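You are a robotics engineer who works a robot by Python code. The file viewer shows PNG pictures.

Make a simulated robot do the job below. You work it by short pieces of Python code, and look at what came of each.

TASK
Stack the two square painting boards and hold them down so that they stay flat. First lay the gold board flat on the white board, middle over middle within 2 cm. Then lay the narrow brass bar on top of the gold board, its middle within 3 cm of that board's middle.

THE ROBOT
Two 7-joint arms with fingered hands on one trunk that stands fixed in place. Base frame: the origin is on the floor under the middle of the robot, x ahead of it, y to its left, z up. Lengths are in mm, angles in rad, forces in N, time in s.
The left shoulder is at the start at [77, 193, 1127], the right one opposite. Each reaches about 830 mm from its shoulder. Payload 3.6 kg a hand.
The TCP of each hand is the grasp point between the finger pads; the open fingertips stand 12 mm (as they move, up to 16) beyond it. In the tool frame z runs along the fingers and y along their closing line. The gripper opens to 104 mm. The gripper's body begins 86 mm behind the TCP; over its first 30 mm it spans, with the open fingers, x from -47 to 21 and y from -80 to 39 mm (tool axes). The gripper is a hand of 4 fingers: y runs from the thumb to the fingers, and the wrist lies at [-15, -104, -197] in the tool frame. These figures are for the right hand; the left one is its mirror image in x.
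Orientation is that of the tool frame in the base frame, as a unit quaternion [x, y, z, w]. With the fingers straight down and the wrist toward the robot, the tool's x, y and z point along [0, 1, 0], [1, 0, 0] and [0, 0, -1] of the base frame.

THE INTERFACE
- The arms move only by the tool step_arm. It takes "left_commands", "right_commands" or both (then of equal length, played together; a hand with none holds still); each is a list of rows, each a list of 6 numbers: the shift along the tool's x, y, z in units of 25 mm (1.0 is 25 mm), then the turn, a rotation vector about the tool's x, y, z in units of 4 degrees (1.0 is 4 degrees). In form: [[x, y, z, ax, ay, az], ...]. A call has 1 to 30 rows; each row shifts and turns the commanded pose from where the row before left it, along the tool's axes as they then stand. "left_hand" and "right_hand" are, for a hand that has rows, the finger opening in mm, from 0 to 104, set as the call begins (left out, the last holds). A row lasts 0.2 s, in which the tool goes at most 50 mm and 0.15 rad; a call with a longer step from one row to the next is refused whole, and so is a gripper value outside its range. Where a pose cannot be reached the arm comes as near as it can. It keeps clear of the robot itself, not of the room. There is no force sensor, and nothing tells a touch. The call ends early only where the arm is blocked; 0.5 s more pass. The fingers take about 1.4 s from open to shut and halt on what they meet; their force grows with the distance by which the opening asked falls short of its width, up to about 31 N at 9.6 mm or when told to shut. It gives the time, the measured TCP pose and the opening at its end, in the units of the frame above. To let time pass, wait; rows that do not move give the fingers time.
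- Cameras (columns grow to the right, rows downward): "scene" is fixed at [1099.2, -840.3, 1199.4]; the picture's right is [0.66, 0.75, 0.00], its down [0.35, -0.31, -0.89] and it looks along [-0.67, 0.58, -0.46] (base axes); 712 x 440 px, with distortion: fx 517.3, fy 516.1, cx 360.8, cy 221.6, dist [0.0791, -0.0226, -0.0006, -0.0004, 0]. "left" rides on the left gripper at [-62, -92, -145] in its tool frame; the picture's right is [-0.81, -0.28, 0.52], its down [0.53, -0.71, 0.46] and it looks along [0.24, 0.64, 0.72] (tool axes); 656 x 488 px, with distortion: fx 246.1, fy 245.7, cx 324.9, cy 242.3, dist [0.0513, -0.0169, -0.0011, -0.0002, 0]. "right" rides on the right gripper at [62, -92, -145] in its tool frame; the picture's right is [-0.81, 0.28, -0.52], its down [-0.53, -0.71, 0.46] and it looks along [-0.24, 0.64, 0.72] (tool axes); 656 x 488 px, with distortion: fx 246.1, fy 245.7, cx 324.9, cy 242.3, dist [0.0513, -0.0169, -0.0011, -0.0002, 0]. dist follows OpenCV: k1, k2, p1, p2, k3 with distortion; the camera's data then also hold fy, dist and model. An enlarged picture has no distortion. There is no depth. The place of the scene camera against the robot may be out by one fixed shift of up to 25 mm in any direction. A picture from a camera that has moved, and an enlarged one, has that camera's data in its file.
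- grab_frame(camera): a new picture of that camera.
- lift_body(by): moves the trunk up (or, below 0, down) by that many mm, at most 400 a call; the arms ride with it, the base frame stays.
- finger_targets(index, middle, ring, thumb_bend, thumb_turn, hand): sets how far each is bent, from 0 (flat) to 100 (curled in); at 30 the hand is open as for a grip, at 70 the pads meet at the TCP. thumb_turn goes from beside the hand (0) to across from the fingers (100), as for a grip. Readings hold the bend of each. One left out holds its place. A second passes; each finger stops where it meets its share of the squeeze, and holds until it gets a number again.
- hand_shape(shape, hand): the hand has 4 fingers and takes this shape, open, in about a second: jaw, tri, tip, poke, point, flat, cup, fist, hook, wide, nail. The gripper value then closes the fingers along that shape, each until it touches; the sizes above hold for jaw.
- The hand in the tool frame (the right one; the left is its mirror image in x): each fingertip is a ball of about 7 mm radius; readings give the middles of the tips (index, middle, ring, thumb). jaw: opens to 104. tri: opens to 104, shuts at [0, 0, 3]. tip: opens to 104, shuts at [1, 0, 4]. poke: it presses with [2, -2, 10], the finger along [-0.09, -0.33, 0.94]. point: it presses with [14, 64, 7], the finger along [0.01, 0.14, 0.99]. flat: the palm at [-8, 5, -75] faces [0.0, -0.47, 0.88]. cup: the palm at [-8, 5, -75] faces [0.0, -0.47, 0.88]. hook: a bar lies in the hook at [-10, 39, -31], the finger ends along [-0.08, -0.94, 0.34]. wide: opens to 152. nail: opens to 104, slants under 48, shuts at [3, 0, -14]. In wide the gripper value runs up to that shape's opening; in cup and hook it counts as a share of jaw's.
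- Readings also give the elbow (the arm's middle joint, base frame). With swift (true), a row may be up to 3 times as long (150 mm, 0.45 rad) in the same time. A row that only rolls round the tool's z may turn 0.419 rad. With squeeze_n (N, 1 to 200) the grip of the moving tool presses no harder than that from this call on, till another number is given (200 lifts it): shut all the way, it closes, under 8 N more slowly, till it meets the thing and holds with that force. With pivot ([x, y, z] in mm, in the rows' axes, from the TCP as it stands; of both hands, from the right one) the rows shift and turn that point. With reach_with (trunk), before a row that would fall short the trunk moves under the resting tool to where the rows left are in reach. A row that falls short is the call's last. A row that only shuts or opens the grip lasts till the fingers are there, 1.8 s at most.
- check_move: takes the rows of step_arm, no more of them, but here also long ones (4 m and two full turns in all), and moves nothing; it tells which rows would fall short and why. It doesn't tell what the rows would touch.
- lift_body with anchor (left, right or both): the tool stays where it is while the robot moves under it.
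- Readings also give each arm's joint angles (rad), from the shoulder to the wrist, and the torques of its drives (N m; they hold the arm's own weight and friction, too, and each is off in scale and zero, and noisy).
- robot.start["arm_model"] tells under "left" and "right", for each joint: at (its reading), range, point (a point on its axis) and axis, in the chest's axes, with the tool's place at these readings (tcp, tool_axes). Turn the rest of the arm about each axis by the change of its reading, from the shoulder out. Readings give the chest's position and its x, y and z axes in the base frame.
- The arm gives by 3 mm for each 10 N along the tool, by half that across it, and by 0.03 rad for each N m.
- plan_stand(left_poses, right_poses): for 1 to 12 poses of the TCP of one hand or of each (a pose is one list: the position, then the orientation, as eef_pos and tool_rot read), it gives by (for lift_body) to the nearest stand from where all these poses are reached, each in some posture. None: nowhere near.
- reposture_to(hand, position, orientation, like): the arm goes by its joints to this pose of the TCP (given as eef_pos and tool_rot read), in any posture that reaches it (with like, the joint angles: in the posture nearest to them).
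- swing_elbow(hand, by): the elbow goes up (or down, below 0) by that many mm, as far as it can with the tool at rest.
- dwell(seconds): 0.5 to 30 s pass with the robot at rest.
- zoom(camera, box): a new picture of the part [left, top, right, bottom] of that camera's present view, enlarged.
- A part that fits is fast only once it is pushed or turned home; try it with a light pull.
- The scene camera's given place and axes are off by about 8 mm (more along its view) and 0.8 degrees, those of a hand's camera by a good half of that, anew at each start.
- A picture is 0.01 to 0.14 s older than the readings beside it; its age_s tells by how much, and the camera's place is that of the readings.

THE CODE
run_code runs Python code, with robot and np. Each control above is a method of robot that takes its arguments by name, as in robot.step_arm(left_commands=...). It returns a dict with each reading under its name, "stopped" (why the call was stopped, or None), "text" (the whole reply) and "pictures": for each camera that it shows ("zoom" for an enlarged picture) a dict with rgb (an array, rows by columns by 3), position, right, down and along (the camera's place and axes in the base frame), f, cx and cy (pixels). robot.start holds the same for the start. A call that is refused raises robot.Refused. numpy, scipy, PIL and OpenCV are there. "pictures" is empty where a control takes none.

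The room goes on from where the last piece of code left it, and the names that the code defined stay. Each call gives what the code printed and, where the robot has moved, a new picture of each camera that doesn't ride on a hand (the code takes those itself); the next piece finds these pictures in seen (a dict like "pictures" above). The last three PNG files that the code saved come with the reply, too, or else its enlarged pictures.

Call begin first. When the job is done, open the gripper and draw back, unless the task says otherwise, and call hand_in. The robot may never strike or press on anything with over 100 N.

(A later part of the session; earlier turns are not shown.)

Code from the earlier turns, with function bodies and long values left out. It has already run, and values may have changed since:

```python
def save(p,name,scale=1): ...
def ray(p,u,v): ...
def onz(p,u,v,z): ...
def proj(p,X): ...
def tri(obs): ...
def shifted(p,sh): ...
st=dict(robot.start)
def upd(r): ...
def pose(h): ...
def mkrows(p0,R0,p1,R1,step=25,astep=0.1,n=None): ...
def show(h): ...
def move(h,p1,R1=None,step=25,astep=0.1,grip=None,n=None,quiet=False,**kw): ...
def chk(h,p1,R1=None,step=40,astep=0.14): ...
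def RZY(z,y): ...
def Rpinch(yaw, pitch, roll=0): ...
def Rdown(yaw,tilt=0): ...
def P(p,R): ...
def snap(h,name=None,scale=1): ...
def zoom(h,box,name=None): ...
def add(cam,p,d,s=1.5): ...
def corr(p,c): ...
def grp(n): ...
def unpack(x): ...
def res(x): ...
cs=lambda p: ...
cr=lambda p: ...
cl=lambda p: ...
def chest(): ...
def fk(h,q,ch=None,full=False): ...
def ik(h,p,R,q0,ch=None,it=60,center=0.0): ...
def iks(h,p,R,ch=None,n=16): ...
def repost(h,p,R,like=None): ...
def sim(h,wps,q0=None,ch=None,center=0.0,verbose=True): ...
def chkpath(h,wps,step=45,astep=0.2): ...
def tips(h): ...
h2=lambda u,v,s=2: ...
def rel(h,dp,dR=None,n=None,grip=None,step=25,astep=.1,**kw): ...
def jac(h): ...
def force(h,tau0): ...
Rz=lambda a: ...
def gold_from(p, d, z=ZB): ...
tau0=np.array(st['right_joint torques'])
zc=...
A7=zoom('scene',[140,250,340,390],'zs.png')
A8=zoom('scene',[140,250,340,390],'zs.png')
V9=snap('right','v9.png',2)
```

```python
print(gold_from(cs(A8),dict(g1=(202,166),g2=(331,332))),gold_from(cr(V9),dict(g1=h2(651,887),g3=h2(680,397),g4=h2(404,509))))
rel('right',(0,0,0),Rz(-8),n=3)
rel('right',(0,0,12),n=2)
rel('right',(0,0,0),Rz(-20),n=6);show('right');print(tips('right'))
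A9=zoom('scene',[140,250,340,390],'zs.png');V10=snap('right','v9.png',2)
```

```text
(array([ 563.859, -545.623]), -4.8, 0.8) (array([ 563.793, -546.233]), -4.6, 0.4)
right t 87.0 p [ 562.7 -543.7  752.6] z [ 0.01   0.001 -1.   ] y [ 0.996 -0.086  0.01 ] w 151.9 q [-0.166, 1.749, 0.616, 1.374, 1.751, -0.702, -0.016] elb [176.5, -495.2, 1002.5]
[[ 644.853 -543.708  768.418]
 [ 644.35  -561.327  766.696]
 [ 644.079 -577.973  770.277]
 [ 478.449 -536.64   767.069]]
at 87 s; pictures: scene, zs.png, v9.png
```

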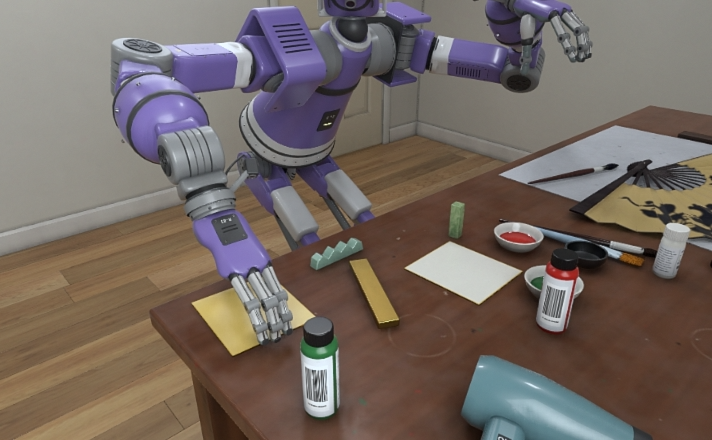

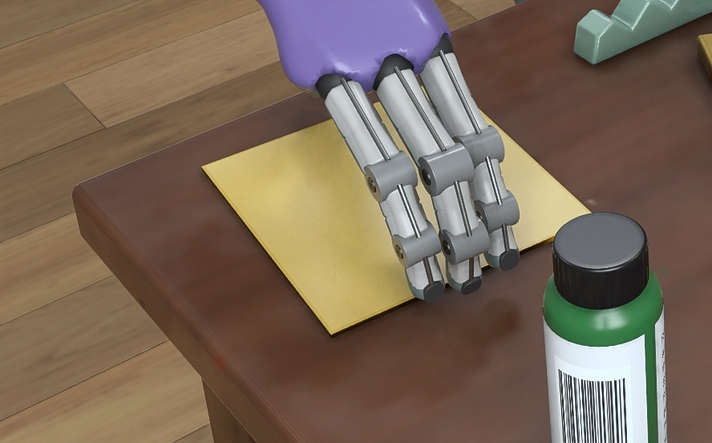

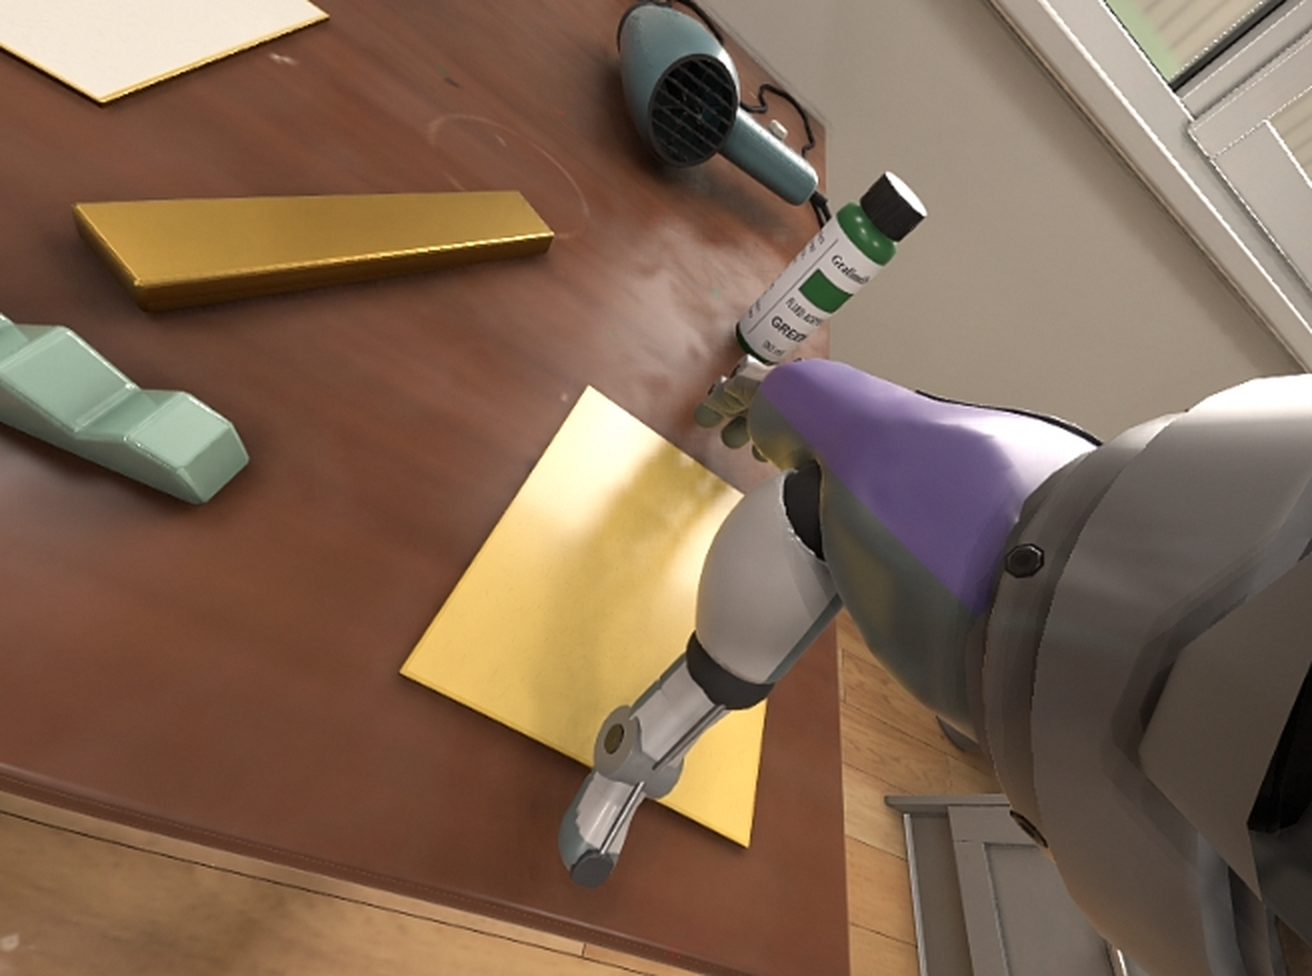

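```python
rel('right',(0,-1,-5),Rz(5),n=3);print(tips('right'))
dz=756.3-tips('right')[1,2]
rel('right',(0,0,dz),n=3);print(tips('right'))
rel('right',(-50,3,0),n=12);show('right');print(tips('right'),st['right_bend'])
A10=zoom('scene',[120,240,320,380],'zs.png');V11=snap('right','v9.png',2)
```

```text
[[ 644.406 -539.602  764.242]
 [ 645.523 -557.189  762.478]
 [ 646.781 -573.797  766.019]
 [ 478.055 -547.841  762.862]]
[[ 643.606 -539.702  759.142]
 [ 645.423 -558.086  757.781]
 [ 645.981 -573.897  760.919]
 [ 477.845 -547.441  758.57 ]]
right t 91.5 p [ 513.5 -542.7  742.5] z [ 0.016  0.001 -1.   ] y [1.    0.003 0.016] w 151.7 q [-0.068, 1.503, 0.686, 1.529, 1.6, -0.843, -0.119] elb [124.5, -507.9, 958.3]
[[ 596.742 -536.786  758.705]
 [ 596.406 -553.386  757.576]
 [ 597.504 -569.587  760.67 ]
 [ 429.97  -542.257  756.503]] [14.0, 16.0, 13.0, 0.0, 100.0]
at 92 s; pictures: scene, zs.png, v9.png
```

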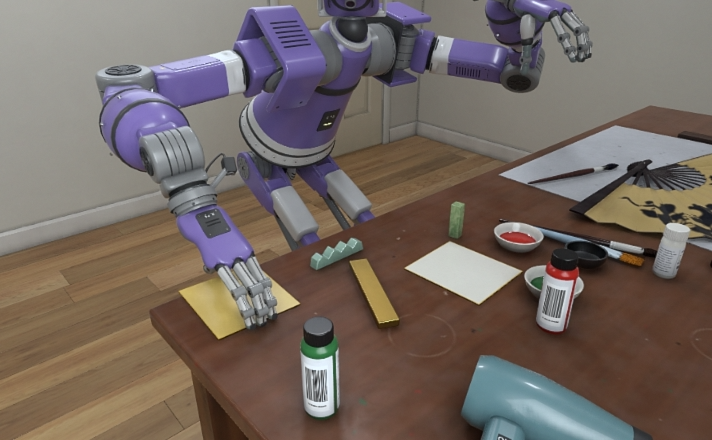

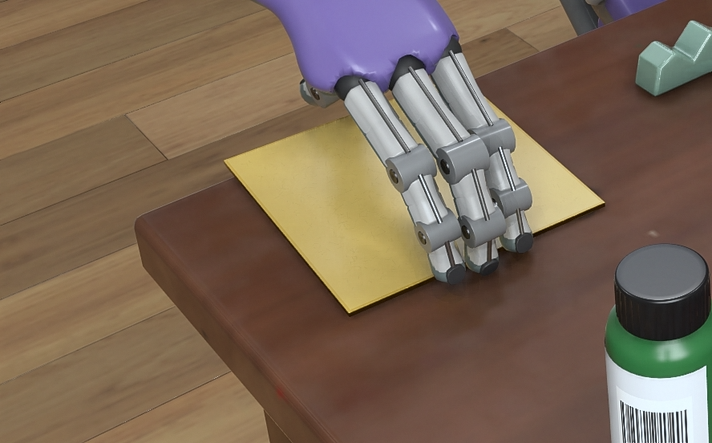

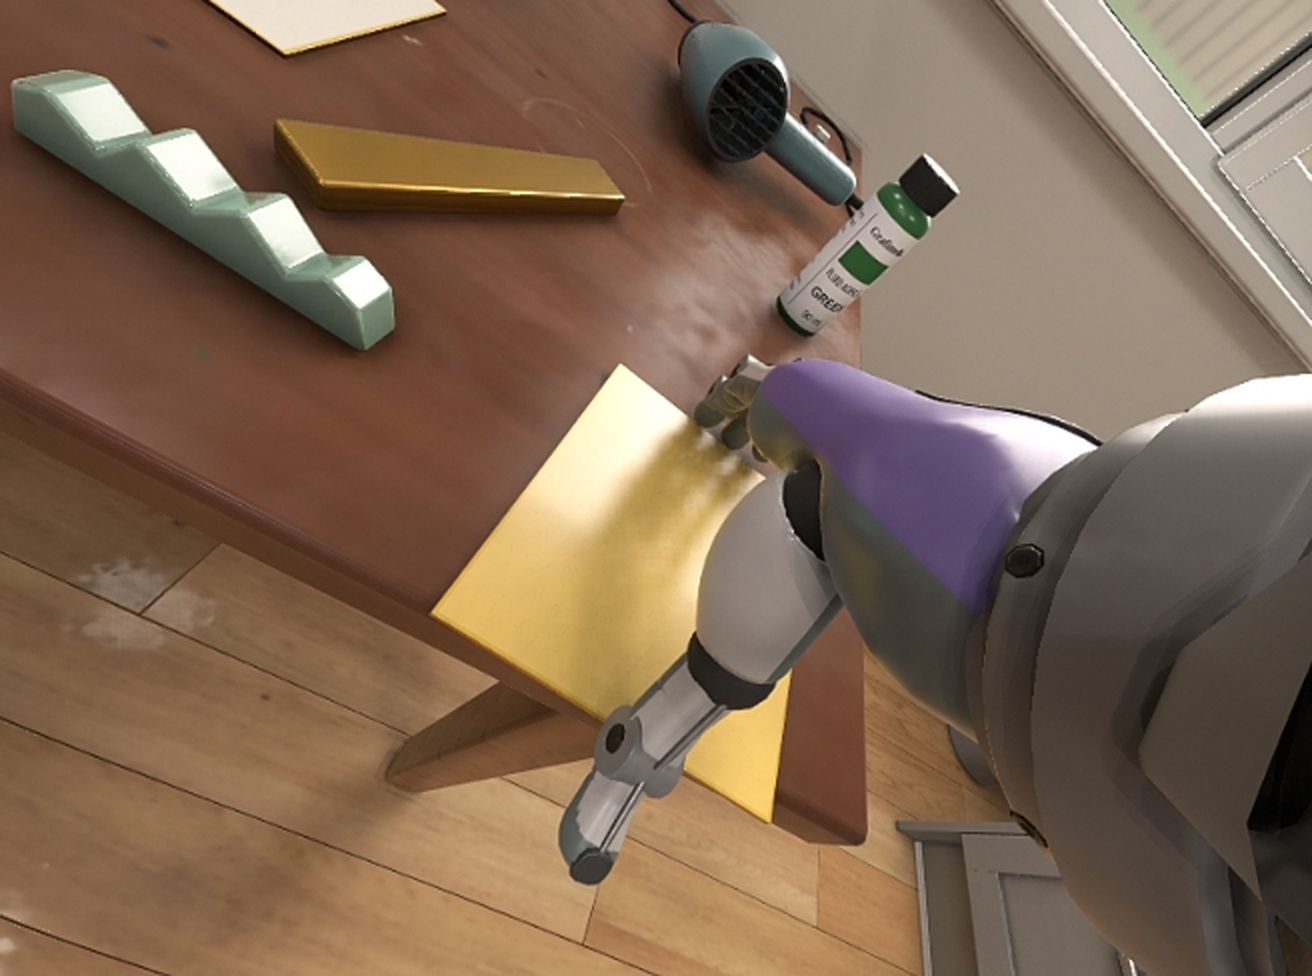

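```python
c,a,e=gold_from(cs(A10),dict(g1=(223,159),g2=(348,312),g3=(605,203)));print(c,a,e,gold_from(cr(V11),dict(g1=h2(768,822),g3=h2(620,364),g4=h2(432,613))))
print('edge',[onz(cr(V11),*h2(u,v),750) for u,v in [(0,365),(200,478),(400,590),(0,378),(400,600)]])
rel('right',(490-c[0],0,0),n=10);show('right');print(tips('right'),st['right_bend'])
A11=zoom('scene',[120,240,320,380],'zs.png');V12=snap('right','v9.png',2)
```

```text
[ 523.22  -544.955] -3.8 0.2 (array([ 522.493, -544.324]), -3.5, 1.3)
edge [array([ 464.474, -374.404,  750.   ]), array([ 463.226, -418.105,  750.   ]), array([ 461.498, -470.346,  750.   ]), array([ 462.005, -376.919,  750.   ]), array([ 459.237, -471.867,  750.   ])]
right t 93.8 p [ 480.3 -543.3  742.8] z [ 0.016  0.001 -1.   ] y [1.    0.006 0.016] w 152.0 q [-0.086, 1.356, 0.806, 1.625, 1.501, -0.948, -0.129] elb [88.5, -504.6, 928.7]
[[ 563.524 -537.15   759.005]
 [ 562.643 -553.053  757.168]
 [ 564.379 -569.949  760.971]
 [ 396.866 -543.793  757.303]] [14.0, 16.0, 13.0, 0.0, 100.0]
at 94 s; pictures: scene, zs.png, v9.png
```

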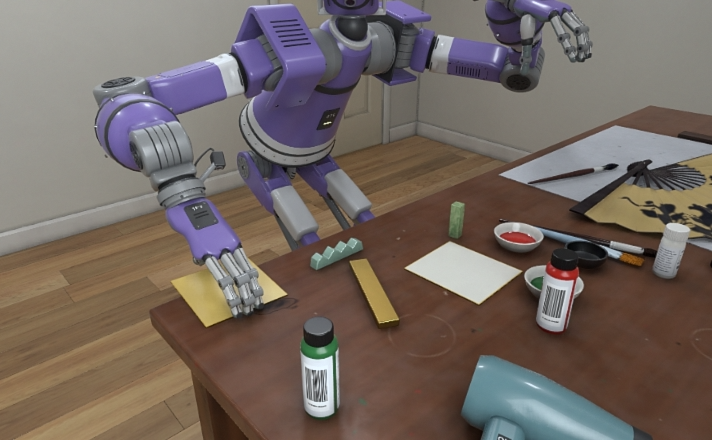

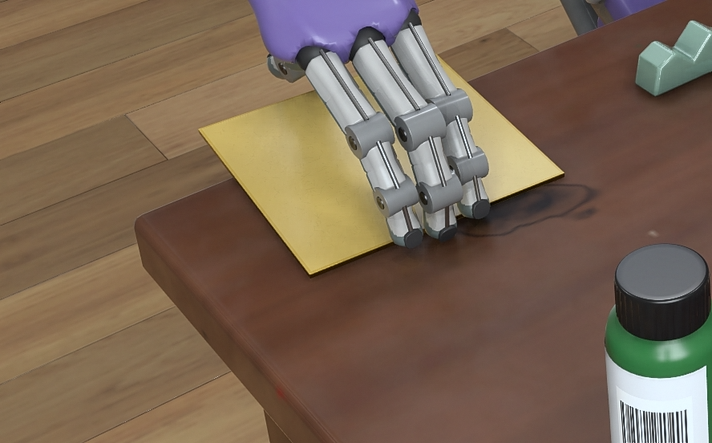

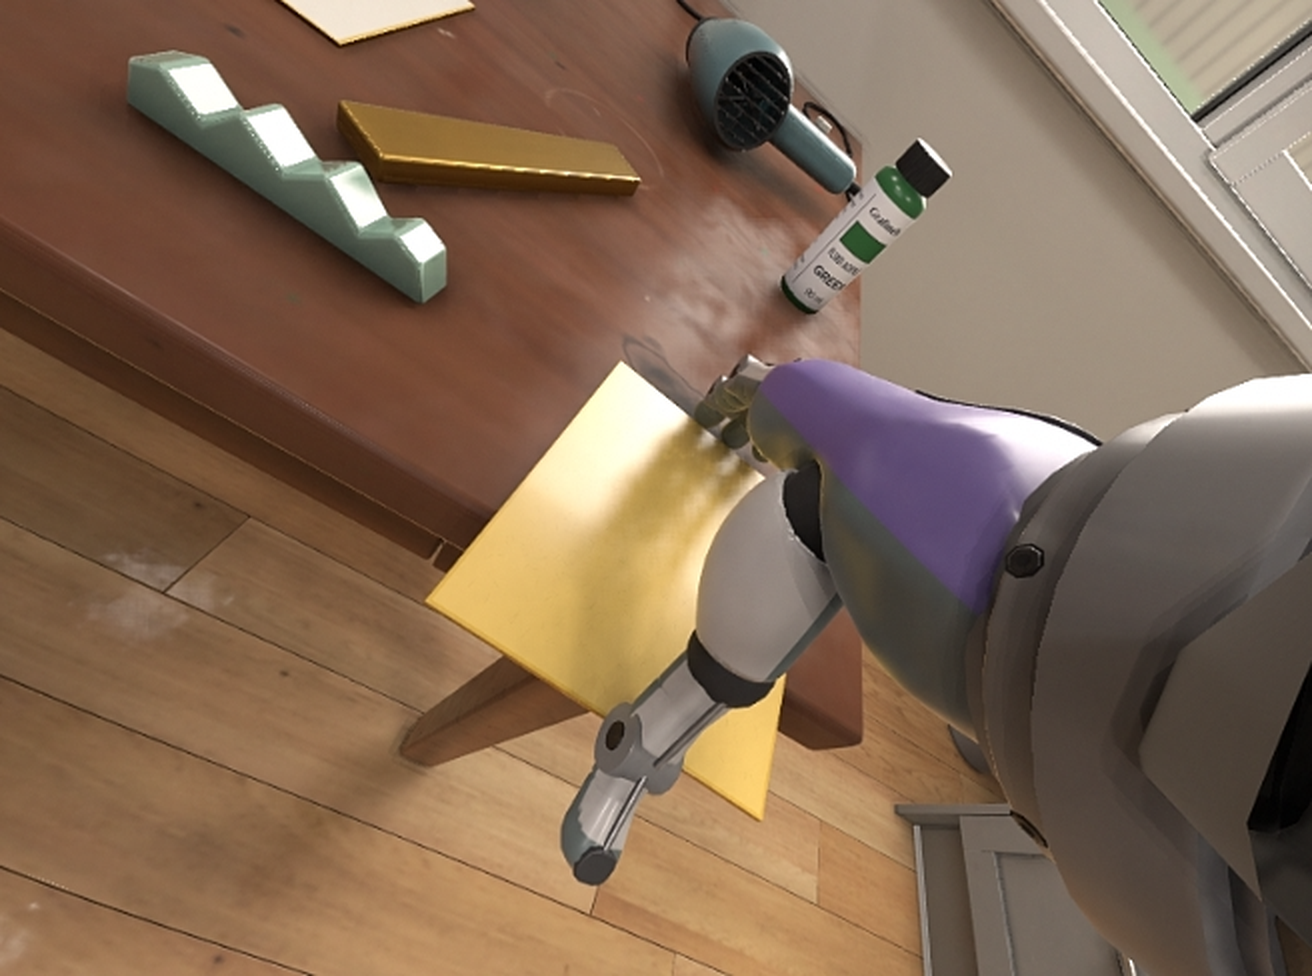

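```python
rel('right',(5,0,3),n=2);rel('right',(0,0,40),n=3);rel('right',(0,0,110),n=4)
upd(robot.hand_shape(shape='jaw',hand='right'));show('right')
A12=zoom('scene',[120,240,320,380],'zs.png')
print(gold_from(cs(A11),dict(g1=(198,129),g2=(309,273),g3=(565,174))),gold_from(cr(V12),dict(g1=h2(762,821),g3=h2(621,361),g4=h2(425,601))))
wps=[((437,-541,752),Rpinch(-2,0)),((437,-541,850),Rpinch(-2,0)),((620,-254,860),Rpinch(4,0)),((645,-253,800),Rpinch(4,30)),((630,-254,770),Rpinch(4,50)),((615,-255,762),Rpinch(4,70))]
for o in iks('right',(380,-541,752),Rpinch(-2,0),n=16)[:5]:
    print('start',o[0],round(o[1],2),o[2]);sim('right',wps,o[0],center=0.3)
```

```text
right t 98.0 p [ 483.7 -543.5  893.2] z [ 0.01   0.001 -1.   ] y [1.    0.006 0.01 ] w 96.4 q [0.089, 1.492, 1.031, 1.552, 1.555, -1.353, -0.091] elb [119.4, -502.5, 969.9]
(array([ 492.081, -544.184]), -4.9, 1.0) (array([ 490.734, -542.098]), -4.5, 0.6)
start [-0.132  0.572  1.071  2.067 -1.768  0.974 -0.451] 0.45 [ -64.833 -382.227  797.788]
[ 437 -541  752] [-0.039  0.724  0.929  1.998 -1.873  0.914 -0.307] err 0.0 marg 0.52 elb [ -24.83  -416.039  803.282]
[ 437 -541  850] [-0.099  0.858  1.179  2.08  -1.775  1.093 -0.145] err 0.0 marg 0.43 elb [ -15.275 -445.438  840.402]
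[ 620 -254  860] [-0.187  2.063  0.685  2.21  -2.483  0.817  1.495] err 0.0 marg 0.2 elb [ 245.665 -457.986 1067.111]
[ 645 -253  800] [-0.327  2.298  0.825  1.781 -1.57   0.918  0.826] err 0.0 marg 0.27 elb [ 305.693 -410.478 1081.136]
[ 630 -254  770] [-0.52   2.389  1.026  1.501 -1.304  1.27   0.574] err 0.0 marg 0.18 elb [ 339.864 -386.712 1052.961]
[ 615 -255  762] [-0.633  2.566  1.07   1.113 -1.101  1.629  0.374] err 7.4 marg 0.0 elb [ 376.277 -340.152 1034.832]
start [ 0.241  0.406  1.146  2.066  1.212 -1.353  2.573] 0.43 [  -0.717 -339.411  723.729]
[ 437 -541  752] [ 0.382  0.479  0.998  1.997  1.089 -1.335  2.644] err 0.0 marg 0.36 elb [  42.712 -357.31   720.267]
[ 437 -541  850] [ 0.596  0.607  1.092  2.08   1.086 -1.667  2.791] err 0.0 marg 0.21 elb [  98.817 -390.925  736.871]
[ 620 -254  860] [ 1.225 -0.161  0.324  2.21   0.03  -1.818  2.747] err 0.0 marg 0.07 elb [ 289.713 -150.782  728.084]
[ 645 -253  800] [ 1.516 -0.253  0.419  1.782 -0.415 -2.007  2.572] err 34.3 marg 0.0 elb [ 349.97  -125.071  793.563]
[ 630 -254  770] [ 1.782 -0.401  0.778  1.502 -0.998 -2.007  2.33 ] err 30.9 marg 0.0 elb [378.702 -88.651 863.577]
[ 615 -255  762] [ 2.057 -0.401  1.163  1.113 -1.468 -1.999  2.372] err 31.2 marg 0.0 elb [400.318 -94.476 932.172]
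start [ 0.725  2.166 -1.325  2.066 -1.497 -0.667  0.123] 0.4 [ 106.571 -465.923 1130.429]
[ 437 -541  752] [ 0.747  2.09  -1.142  1.997 -1.403 -0.471  0.08 ] err 0.0 marg 0.48 elb [ 109.501 -475.799 1110.974]
[ 437 -541  850] [ 0.966  2.324 -1.144  2.08  -1.814 -0.307  0.586] err 0.0 marg 0.24 elb [  63.122 -437.563 1168.253]
[ 620 -254  860] [ 1.716  1.176 -1.003  2.21  -2.436  1.17   0.99 ] err 0.0 marg 0.2 elb [ 236.596 -470.344  919.274]
[ 645 -253  800] [ 1.944  0.931 -1.123  1.781 -1.974  1.494  0.702] err 0.0 marg 0.42 elb [ 307.396 -426.381  927.735]
[ 630 -254  770] [ 2.114  0.809 -1.329  1.5   -1.707  1.661  0.6  ] err 0.0 marg 0.35 elb [ 340.664 -397.873  953.016]
[ 615 -255  762] [ 2.339  0.614 -1.725  1.113 -1.338  1.779  0.43 ] err 0.0 marg 0.23 elb [ 377.109 -347.822  997.731]
start [ 1.96   2.199 -1.896  2.066  2.238 -0.102  2.301] 0.37 [ -50.781 -460.454 1016.157]
[ 437 -541  752] [ 1.682  2.012 -1.671  1.997  2.274  0.021  2.417] err 0.0 marg 0.52 elb [  14.262 -486.197 1034.121]
[ 437 -541  850] [ 1.483  2.203 -1.31   2.08   2.359 -0.131  2.521] err 0.0 marg 0.36 elb [  -4.814 -460.133 1096.504]
[ 620 -254  860] [ 0.134  2.566 -0.025  2.222  2.862  0.555  2.83 ] err 56.8 marg 0.0 elb [ 266.996 -362.24  1186.609]
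[ 645 -253  800] [-0.013  2.566 -0.008  1.838  2.862 -0.197  3.002] err 149.5 marg 0.0 elb [ 295.819 -361.832 1161.061]
[ 630 -254  770] [-0.135  2.566  0.102  1.577  2.795 -0.7    3.002] err 152.5 marg 0.0 elb [ 317.872 -359.14  1137.783]
[ 615 -255  762] [-0.337  2.566  0.327  1.218  2.655 -1.273  3.002] err 141.9 marg 0.0 elb [ 347.675 -353.772 1095.152]
start [ 2.547  0.537  2.061  2.067 -1.017 -1.7    0.466] 0.31 [ 353.928 -373.525 1039.607]
[ 437 -541  752] [ 2.542  0.42   2.109  1.998 -0.931 -1.594  0.598] err 0.0 marg 0.41 elb [ 373.536 -341.919 1042.713]
[ 437 -541  850] [ 2.653  0.269  1.827  2.08  -1.06  -1.707  0.79 ] err 0.0 marg 0.3 elb [ 378.959 -301.84  1086.41 ]
[ 620 -254  860] [ 2.967 -0.401  2.566  2.218 -0.699 -0.946  0.964] err 75.8 marg 0.0 elb [ 343.728  -84.481 1152.556]
[ 645 -253  800] [ 2.922 -0.401  2.492  1.782 -1.686 -0.772  1.899] err 73.7 marg 0.0 elb [ 351.111  -86.107 1143.041]
[ 630 -254  770] [ 2.743 -0.401  2.329  1.503 -2.056 -1.093  2.29 ] err 33.7 marg 0.0 elb [ 376.103  -89.357 1100.393]
[ 615 -255  762] [ 2.518 -0.384  2.093  1.113 -2.174 -1.554  2.487] err 19.7 marg 0.0 elb [ 398.165  -98.207 1043.033]
at 98 s; pictures: scene, zs.png
```

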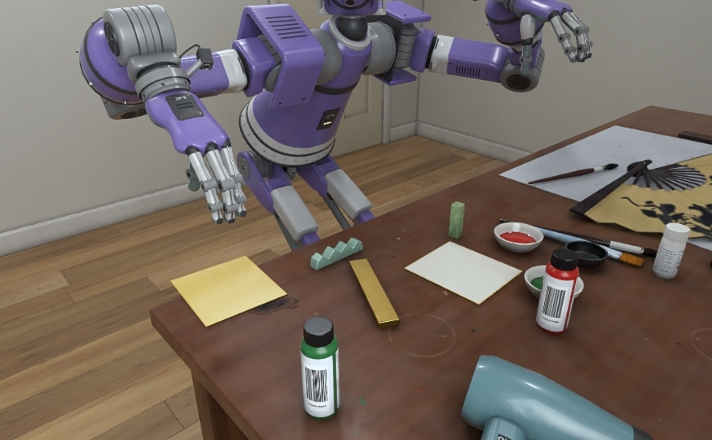

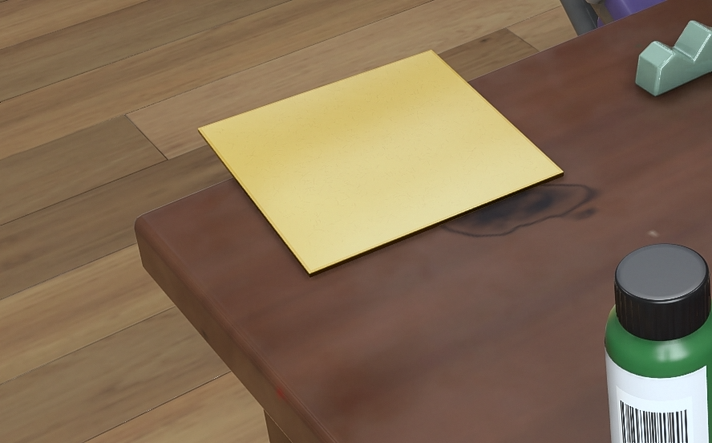

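```python
print(gold_from(cs(A12),dict(g1=(197,129),g2=(308,272),g3=(564,174),g4=(431,50))))
print(chk('right',(440,-600,960),Rdown(-10,0)))
p,R=(440,-600,930),Rpinch(-10,10)
q,e,m,el=ik('right',p,R,[0.97,2.2,-1.14,2.08,-1.8,-0.3,0.59],center=0.5);print(q,e,m,el)
sim('right',[((400,-560,850),Rpinch(-5,0)),((390,-541,752),Rpinch(-5,0))],q);
```

```text
(array([ 491.535, -544.389]), -4.9, 1.3)
every row is in reach
right fingertips at the last pose, as now bent (base frame): [[499.0, -605.0, 960.0], [497.0, -622.0, 958.0], [495.0, -637.0, 962.0], [383.0, -590.0, 960.0]]
[ 0.699  2.566 -1.019  1.854 -2.411 -0.478  1.568] 25.926065369071935 0.0 [ 116.948 -382.467 1227.111]
[ 400 -560  850] [ 1.321  2.318 -1.348  2.094 -2.426 -0.164  1.075] err 0.0 marg 0.14 elb [  -2.829 -439.967 1135.967]
[ 390 -541  752] [ 1.868  2.156 -1.847  2.094 -2.525  0.035  0.854] err 0.0 marg 0.32 elb [ -35.182 -467.248 1027.213]
at 101 s; pictures: scene
```

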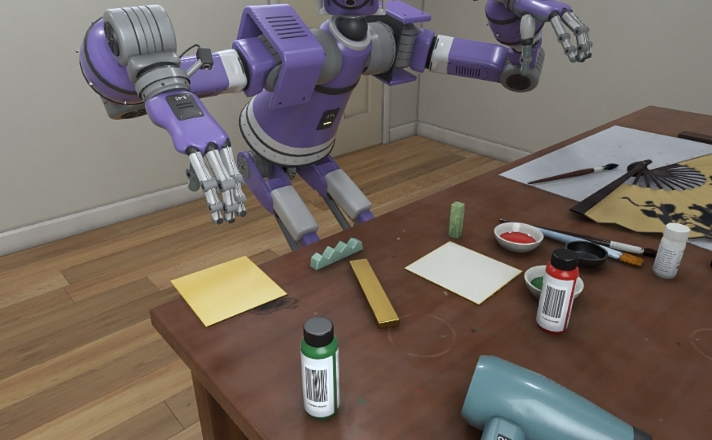

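```python
move('right',(420,-590,940),Rdown(-10,0))
p,R=(380,-580,870),Rpinch(-10,0)
q0=np.array(st['right_joint angles'])
for o in iks('right',p,R,n=20)[:6]:
    path=np.array([fk('right',q0+(o[0]-q0)*s)[0] for s in np.linspace(0,1,11)])
    print(o[0],round(o[1],2),o[2],'path min/max',path.min(0),path.max(0))
```

```text
err [ 1.5 -2.1  0.6] 0.36 deg
right t 103.8 p [ 421.5 -592.1  940.6] z [ 0.006  0.002 -1.   ] y [ 0.985 -0.173  0.005] w 96.0 q [0.204, 1.417, 1.21, 1.524, 1.4, -1.63, -0.058] elb [105.0, -503.8, 953.0]
[-0.149  0.757  1.368  2.103 -1.768  1.19  -0.129] 0.41 [ -42.836 -426.87   834.723] path min/max [ 380.    -753.024  870.   ] [ 440.923 -554.078 1142.888]
[ 2.703  0.374  1.708  2.103  2.039  1.732 -2.332] 0.26 [ 359.735 -332.534 1097.231] path min/max [ -86.957 -732.637  784.577] [ 448.902 -580.    1306.118]
[ 1.615  2.357 -1.414  2.103 -0.856  0.186 -0.525] 0.21 [ -52.306 -432.614 1101.728] path min/max [ 380.    -632.273  870.   ] [ 571.256 -574.983 1115.723]
[ 1.601  2.358 -1.411  2.102  2.328 -0.178  2.579] 0.21 [ -50.901 -432.304 1104.114] path min/max [ 380.    -590.113  870.   ] [ 540.512 -399.127  955.054]
[ 0.635  0.596  1.285  2.103  1.043 -1.82   2.779] 0.19 [ 103.13  -390.165  736.255] path min/max [ 380.    -590.113  870.   ] [ 421.008 -573.322  942.082]
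[ 0.892  2.481 -1.295  2.103 -1.724 -0.488  0.603] 0.08 [  65.832 -405.262 1204.625] path min/max [ 380.    -662.916  870.   ] [ 581.334 -547.265 1077.174]
at 104 s; pictures: scene
```

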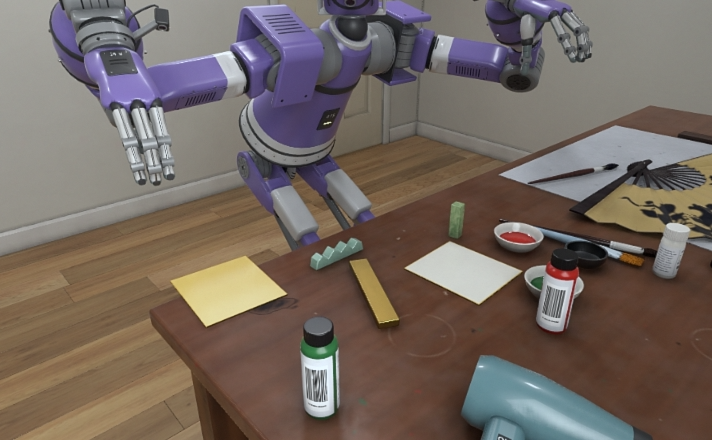

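```python
repost('right',p,R,[1.615,2.357,-1.414,2.103,-0.856,0.186,-0.525])
wps=[((385,-541,752),Rpinch(-4,0)),((437,-541,752),Rpinch(-4,0)),((437,-541,830),Rpinch(-4,0)),((620,-254,840),Rpinch(4,0)),((645,-253,800),Rpinch(4,30)),((630,-254,770),Rpinch(4,50)),((615,-255,762),Rpinch(4,65))]
chkpath('right',wps)
```

```text
right t 110.5 p [ 379.  -580.8  871.3] z [ 0.985 -0.172  0.001] y [ 0.001 -0.001 -1.   ] w 96.0 q [1.621, 2.361, -1.415, 2.107, -0.852, 0.19, -0.531] elb [-54.1, -430.7, 1099.2]
22 every row is in reach
right fingertips at the last pose, as now bent (base frame): [[565.0, -264.0, 734.0], [564.0, -247.0, 732.0], [560.0, -231.0, 735.0], [671.0, -251.0, 784.0]]
at 111 s; pictures: scene
```

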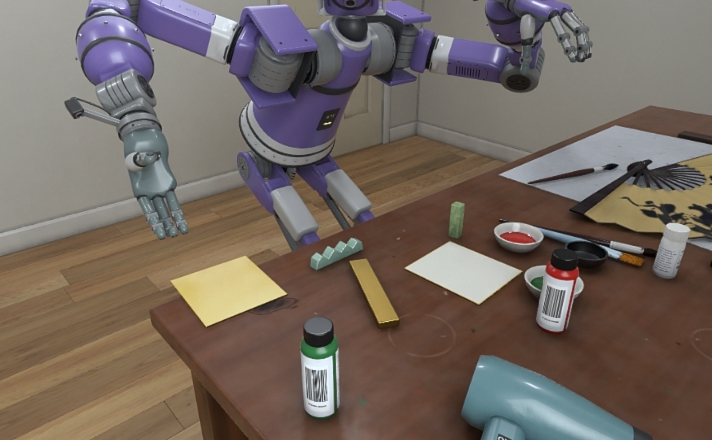

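```python
move('right',(385,-560,830),Rpinch(25,0))
upd(robot.step_arm(right_commands=[[0]*6]*3,right_hand=30));upd(robot.dwell(seconds=1));print(st['right_fingertips'],st['right_bend'],st['right_grip_width'])
zoom('scene',[100,130,260,270],'zs0.png')
upd(robot.step_arm(right_commands=[[0]*6]*3,right_hand=4));upd(robot.dwell(seconds=1));print(st['right_fingertips'],st['right_bend'],st['right_grip_width'])
zoom('scene',[100,130,260,270],'zs1.png');snap('right','v.png',2);
```

```text
err [ 1.4  0.7 -1.2] 0.13 deg
right t 114.7 p [ 386.4 -559.3  828.8] z [ 0.906  0.424 -0.002] y [-0.002 -0.    -1.   ] w 96.0 q [2.197, 2.14, -1.691, 1.66, -0.667, 0.955, -1.288] elb [-38.3, -473.7, 980.0]
[[6.6, 21.3, 3.6], [-10.6, 22.1, 4.2], [-26.6, 23.1, 0.2], [0.3, -23.0, 3.1]] [58.0, 58.0, 58.0, 59.0, 100.0] 28.6
[[5.9, 8.9, 4.0], [-10.5, 8.4, 4.0], [-26.6, 9.8, 1.7], [0.2, -10.1, 2.6]] [68.0, 69.0, 68.0, 68.0, 100.0] 4.2
at 120 s; pictures: scene, zs0.png, zs1.png, v.png
```

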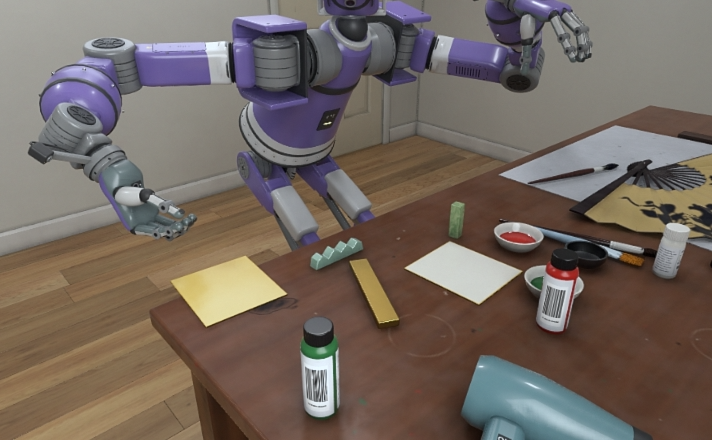

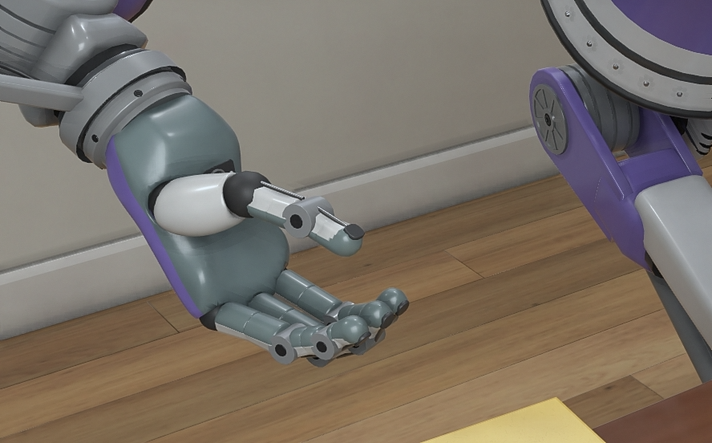

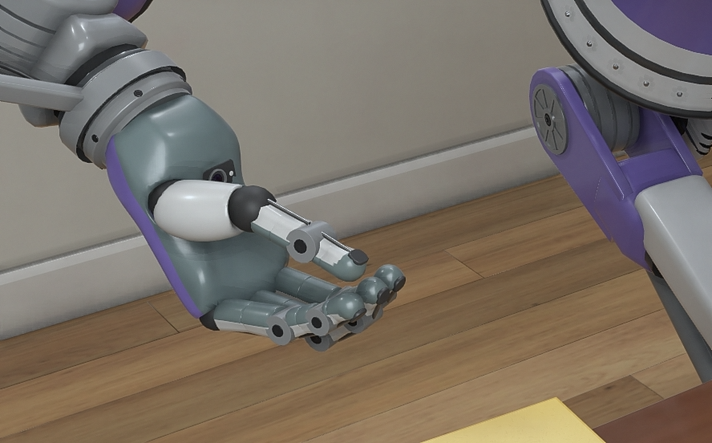

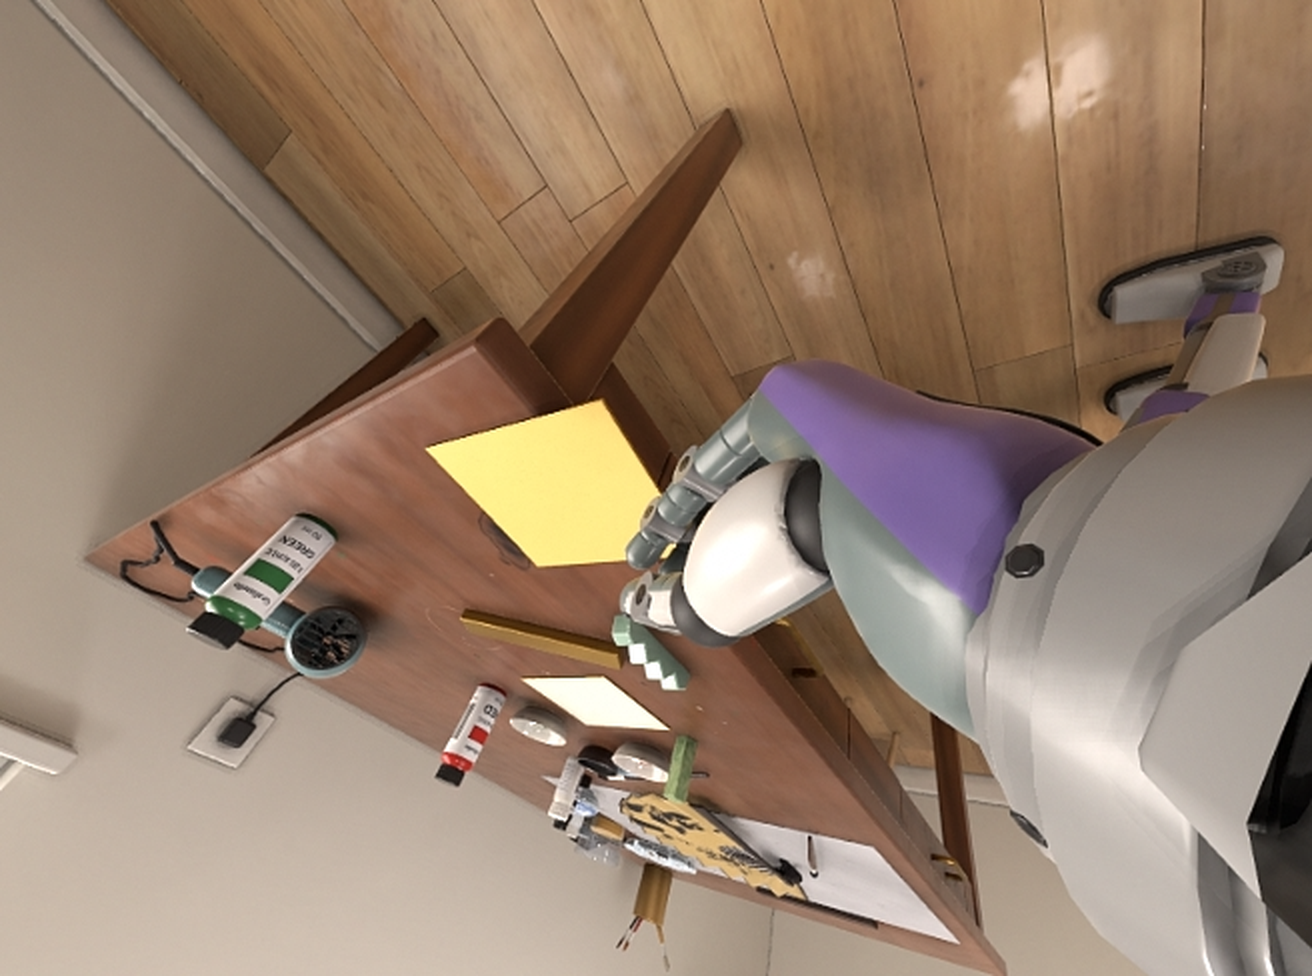

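```python
ZF=zoom('scene',[130,180,220,250],'zf.png')
ZF1=zoom('scene',[100,130,260,270],None)
def ontool(p,u,v,x,h='right'):
    o,d=ray(p,u,v);P_,R_=pose(h);o=R_.inv().apply(o-P_);d=R_.inv().apply(d);return o+d*(x-o[0])/d[0]
for nm,u,v,x in [('iMCP',208,321,12),('iPIP',279,332,14),('iDIP',318,324,13),('iTip',346,303,6),('mPIP',320,342,-2),('mDIP',357,322,-3),('tIP',299,246,8),('tTip',351,266,0),('tMCP',246,208,4)]:
    print(nm,ontool(cs(ZF1),u,v,x))
```

```text
iMCP [ 12.     32.088 -83.254]
iPIP [ 14.     26.542 -34.544]
iDIP [13.    17.072 -9.35 ]
iTip [6.    6.257 3.618]
mPIP [ -2.     38.116 -25.682]
mDIP [-3.    21.795 -0.372]
tIP [  8.    -20.605 -17.606]
tTip [  0.    -10.981   4.728]
tMCP [  4.    -32.482 -51.219]
at 120 s; pictures: zf.png
```

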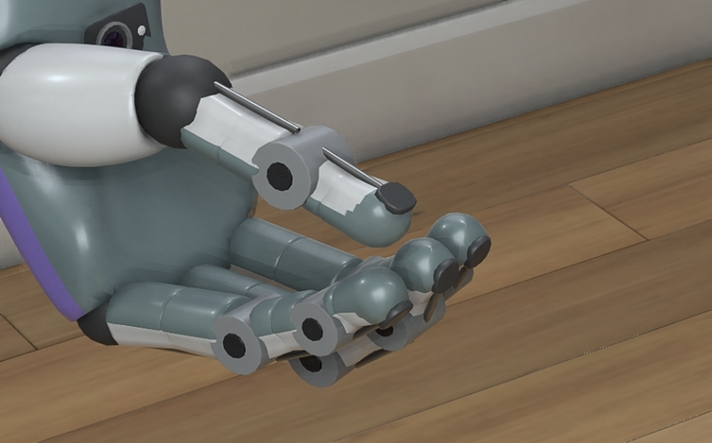

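```python
Rp=Rpinch(-4.7,0)
chkpath('right',[((385,-535,830),Rp),((385,-535,751),Rp),((434,-539,751),Rp)])
move('right',(385,-535,830),Rp,grip=40)
move('right',(385,-535,751),Rp,step=20)
move('right',(400,-536.2,751),Rp,step=8);print(tips('right'))
A13=zoom('scene',[110,220,310,360],'zs.png');V13=snap('right','v.png',2)
```

```text
7 every row is in reach
right fingertips at the last pose, as now bent (base frame): [[437.0, -544.0, 742.0], [438.0, -528.0, 742.0], [437.0, -511.0, 741.0], [437.0, -539.0, 761.0]]
err [ 1.   0.6 -1. ] 0.16 deg
right t 122.0 p [ 386.  -534.4  829. ] z [ 0.997 -0.08  -0.   ] y [ 0.     0.002 -1.   ] w 39.7 q [1.632, 2.316, -1.525, 2.199, -0.846, 0.08, -0.648] elb [-48.6, -443.2, 1089.1]
err [0.9 0.  1.1] 0.28 deg
right t 123.2 p [ 385.9 -535.   752.1] z [ 0.997 -0.078  0.002] y [ 0.002  0.002 -1.   ] w 39.7 q [1.784, 2.162, -1.817, 2.121, -0.923, -0.049, -0.733] elb [-31.9, -468.4, 1037.1]
err [-0.8 -0.5  1.1] 0.32 deg
right t 124.0 p [ 399.2 -536.7  752.1] z [ 0.997 -0.078 -0.   ] y [ 0.     0.004 -1.   ] w 39.7 q [1.716, 2.119, -1.761, 2.101, -0.895, -0.075, -0.721] elb [-14.6, -476.6, 1041.4]
[[ 402.226 -542.845  724.776]
 [ 403.95  -525.93   725.344]
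 [ 402.605 -509.773  724.608]
 [ 402.593 -536.977  780.1  ]]
at 124 s; pictures: scene, zs.png, v.png
```

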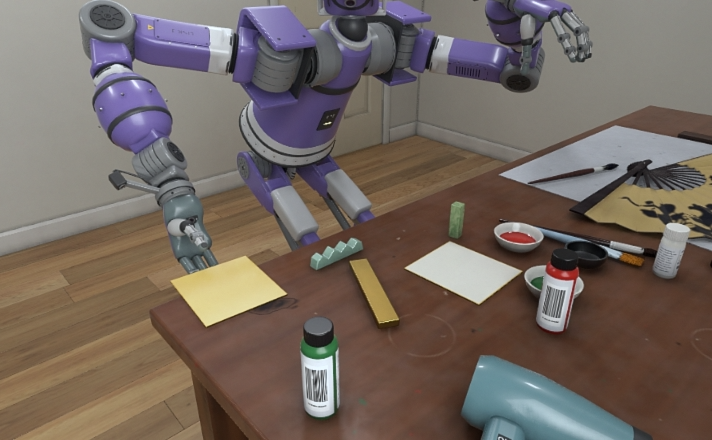

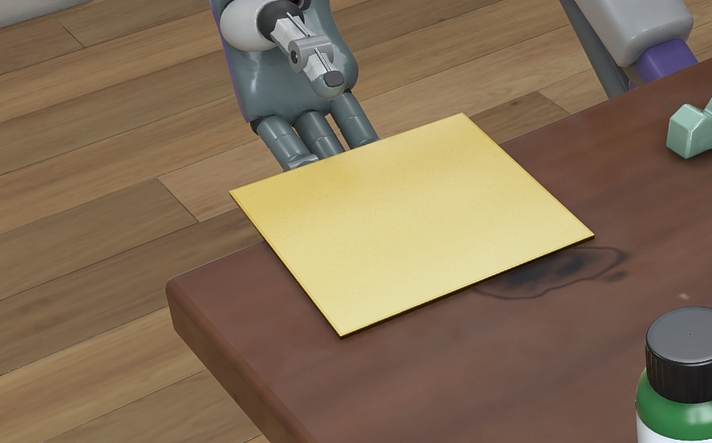

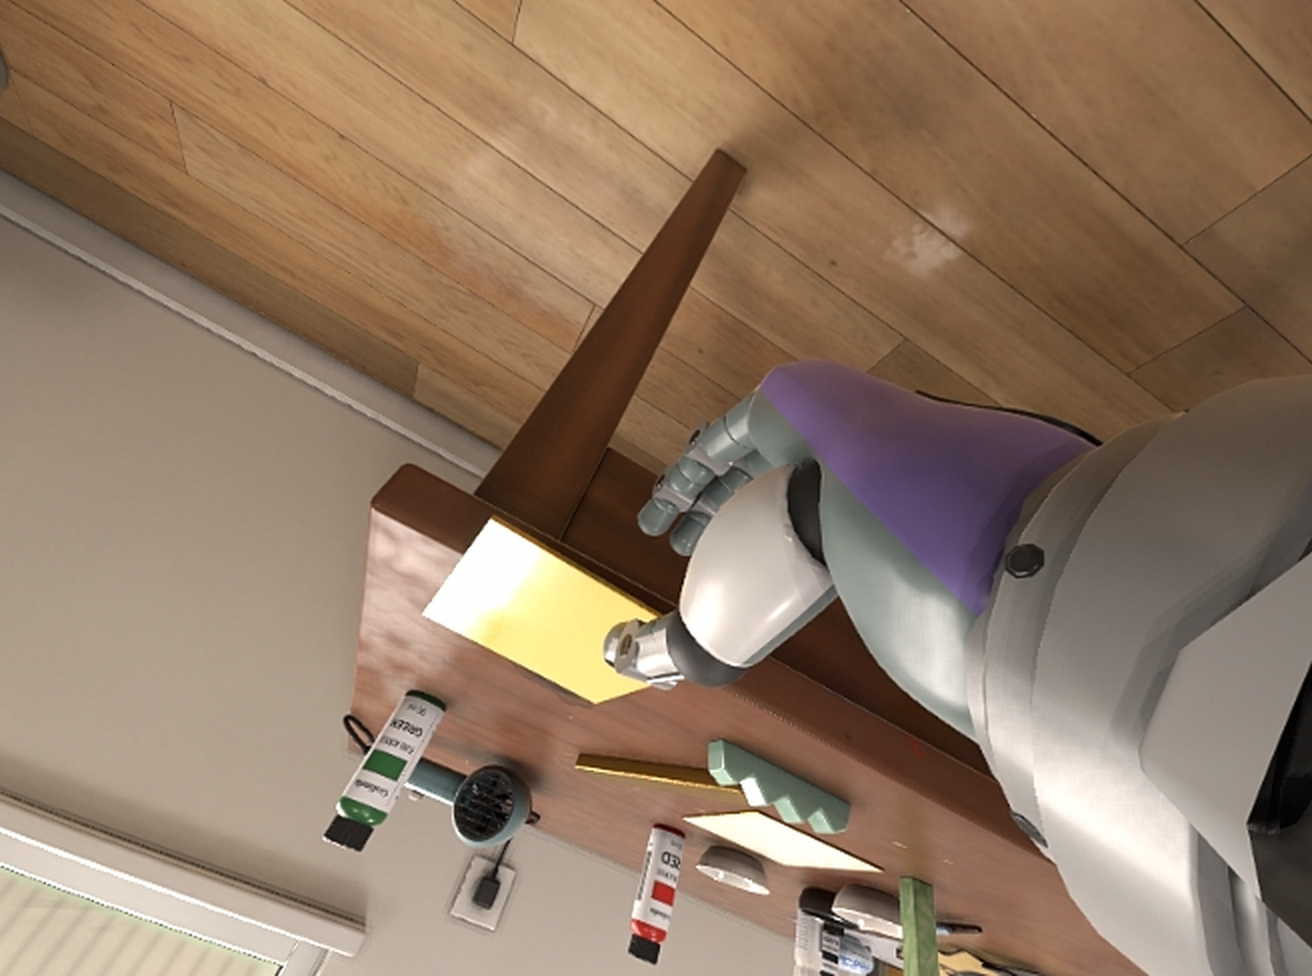

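```python
print(gold_from(cr(V13),dict(g1=h2(490,520),g2=h2(422,614),g3=h2(595,703))),gold_from(cs(A13),dict(g1=(229,191),g2=(340,335),g3=(595,236),g4=(463,113))))
move('right',(434.5,-539,750.5),Rp,step=7)
upd(robot.step_arm(right_commands=[[0]*6]*3,right_hand=14));print(tips('right'),st['right_grip_width'])
zoom('scene',[150,230,290,330],'zs0.png')
upd(robot.step_arm(right_commands=[[0]*6]*5,right_hand=0,squeeze_n=10));upd(robot.dwell(seconds=0.7));print(tips('right'),st['right_fingertips'],st['right_grip_width'],st['right_bend'])
A14=zoom('scene',[110,220,310,360],'zs.png');zoom('right',[200,200,400,350],'v.png');
```

```text
(array([ 484.084, -549.437]), -4.3, 2.9) (array([ 491.547, -544.035]), -4.9, 0.9)
err [-2.1  0.4 -1.9] 0.56 deg
right t 125.6 p [ 432.4 -538.6  748.6] z [ 0.996 -0.09  -0.004] y [-0.004 -0.004 -1.   ] w 39.7 q [1.496, 2.018, -1.569, 2.051, -0.782, -0.148, -0.737] elb [25.7, -489.3, 1050.5]
[[ 435.698 -544.95   736.598]
 [ 437.106 -527.81   735.461]
 [ 435.538 -511.507  736.537]
 [ 434.433 -538.762  760.992]] 11.4
[[ 435.008 -545.     743.713]
 [ 435.976 -528.72   743.847]
 [ 435.245 -512.385  744.788]
 [ 433.715 -538.707  756.095]] [[6.2, 5.1, 3.4], [-10.1, 4.9, 2.9], [-26.3, 3.9, 0.7], [0.1, -7.3, 1.5]] 1.8 [71.0, 71.0, 71.0, 68.0, 100.0]
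at 130 s; pictures: scene, zs0.png, zs.png, v.png
```

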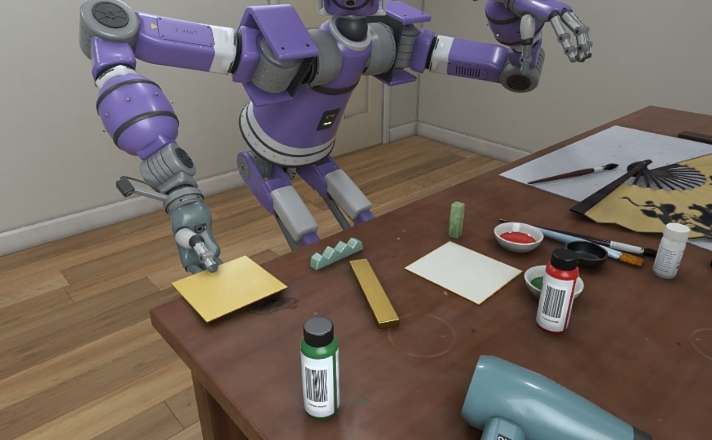

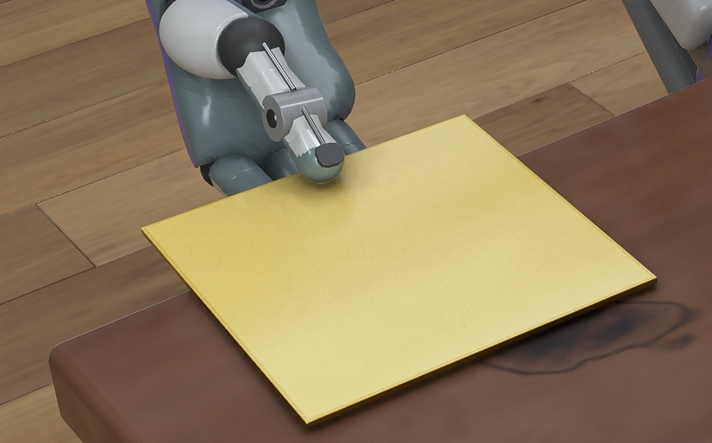

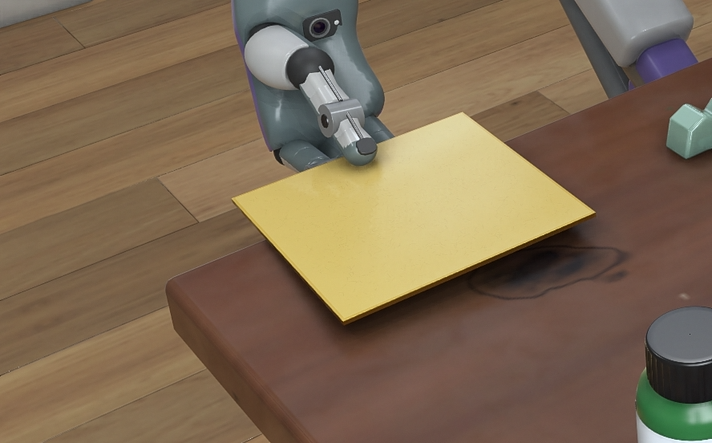

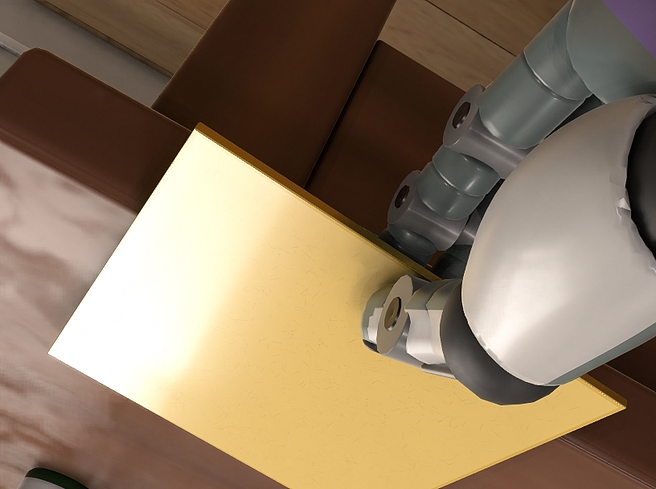

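```python
rel('right',(0,0,25),n=6);show('right');print(st['right_fingertips'],st['right_bend'])
A15=zoom('scene',[110,200,310,340],'zs.png');V15=zoom('right',[200,200,400,390],'v.png')
```

```text
right t 131.4 p [ 432.9 -538.8  774.4] z [ 0.996 -0.087 -0.005] y [-0.005 -0.001 -1.   ] w 1.6 q [1.426, 2.075, -1.466, 2.086, -0.733, -0.119, -0.733] elb [24.4, -476.7, 1073.5]
[[6.2, 5.1, 3.4], [-11.7, 4.6, 2.3], [-27.2, 3.0, -0.1], [1.0, -7.8, 2.6]] [70.0, 71.0, 71.0, 69.0, 100.0]
at 131 s; pictures: scene, zs.png, v.png
```

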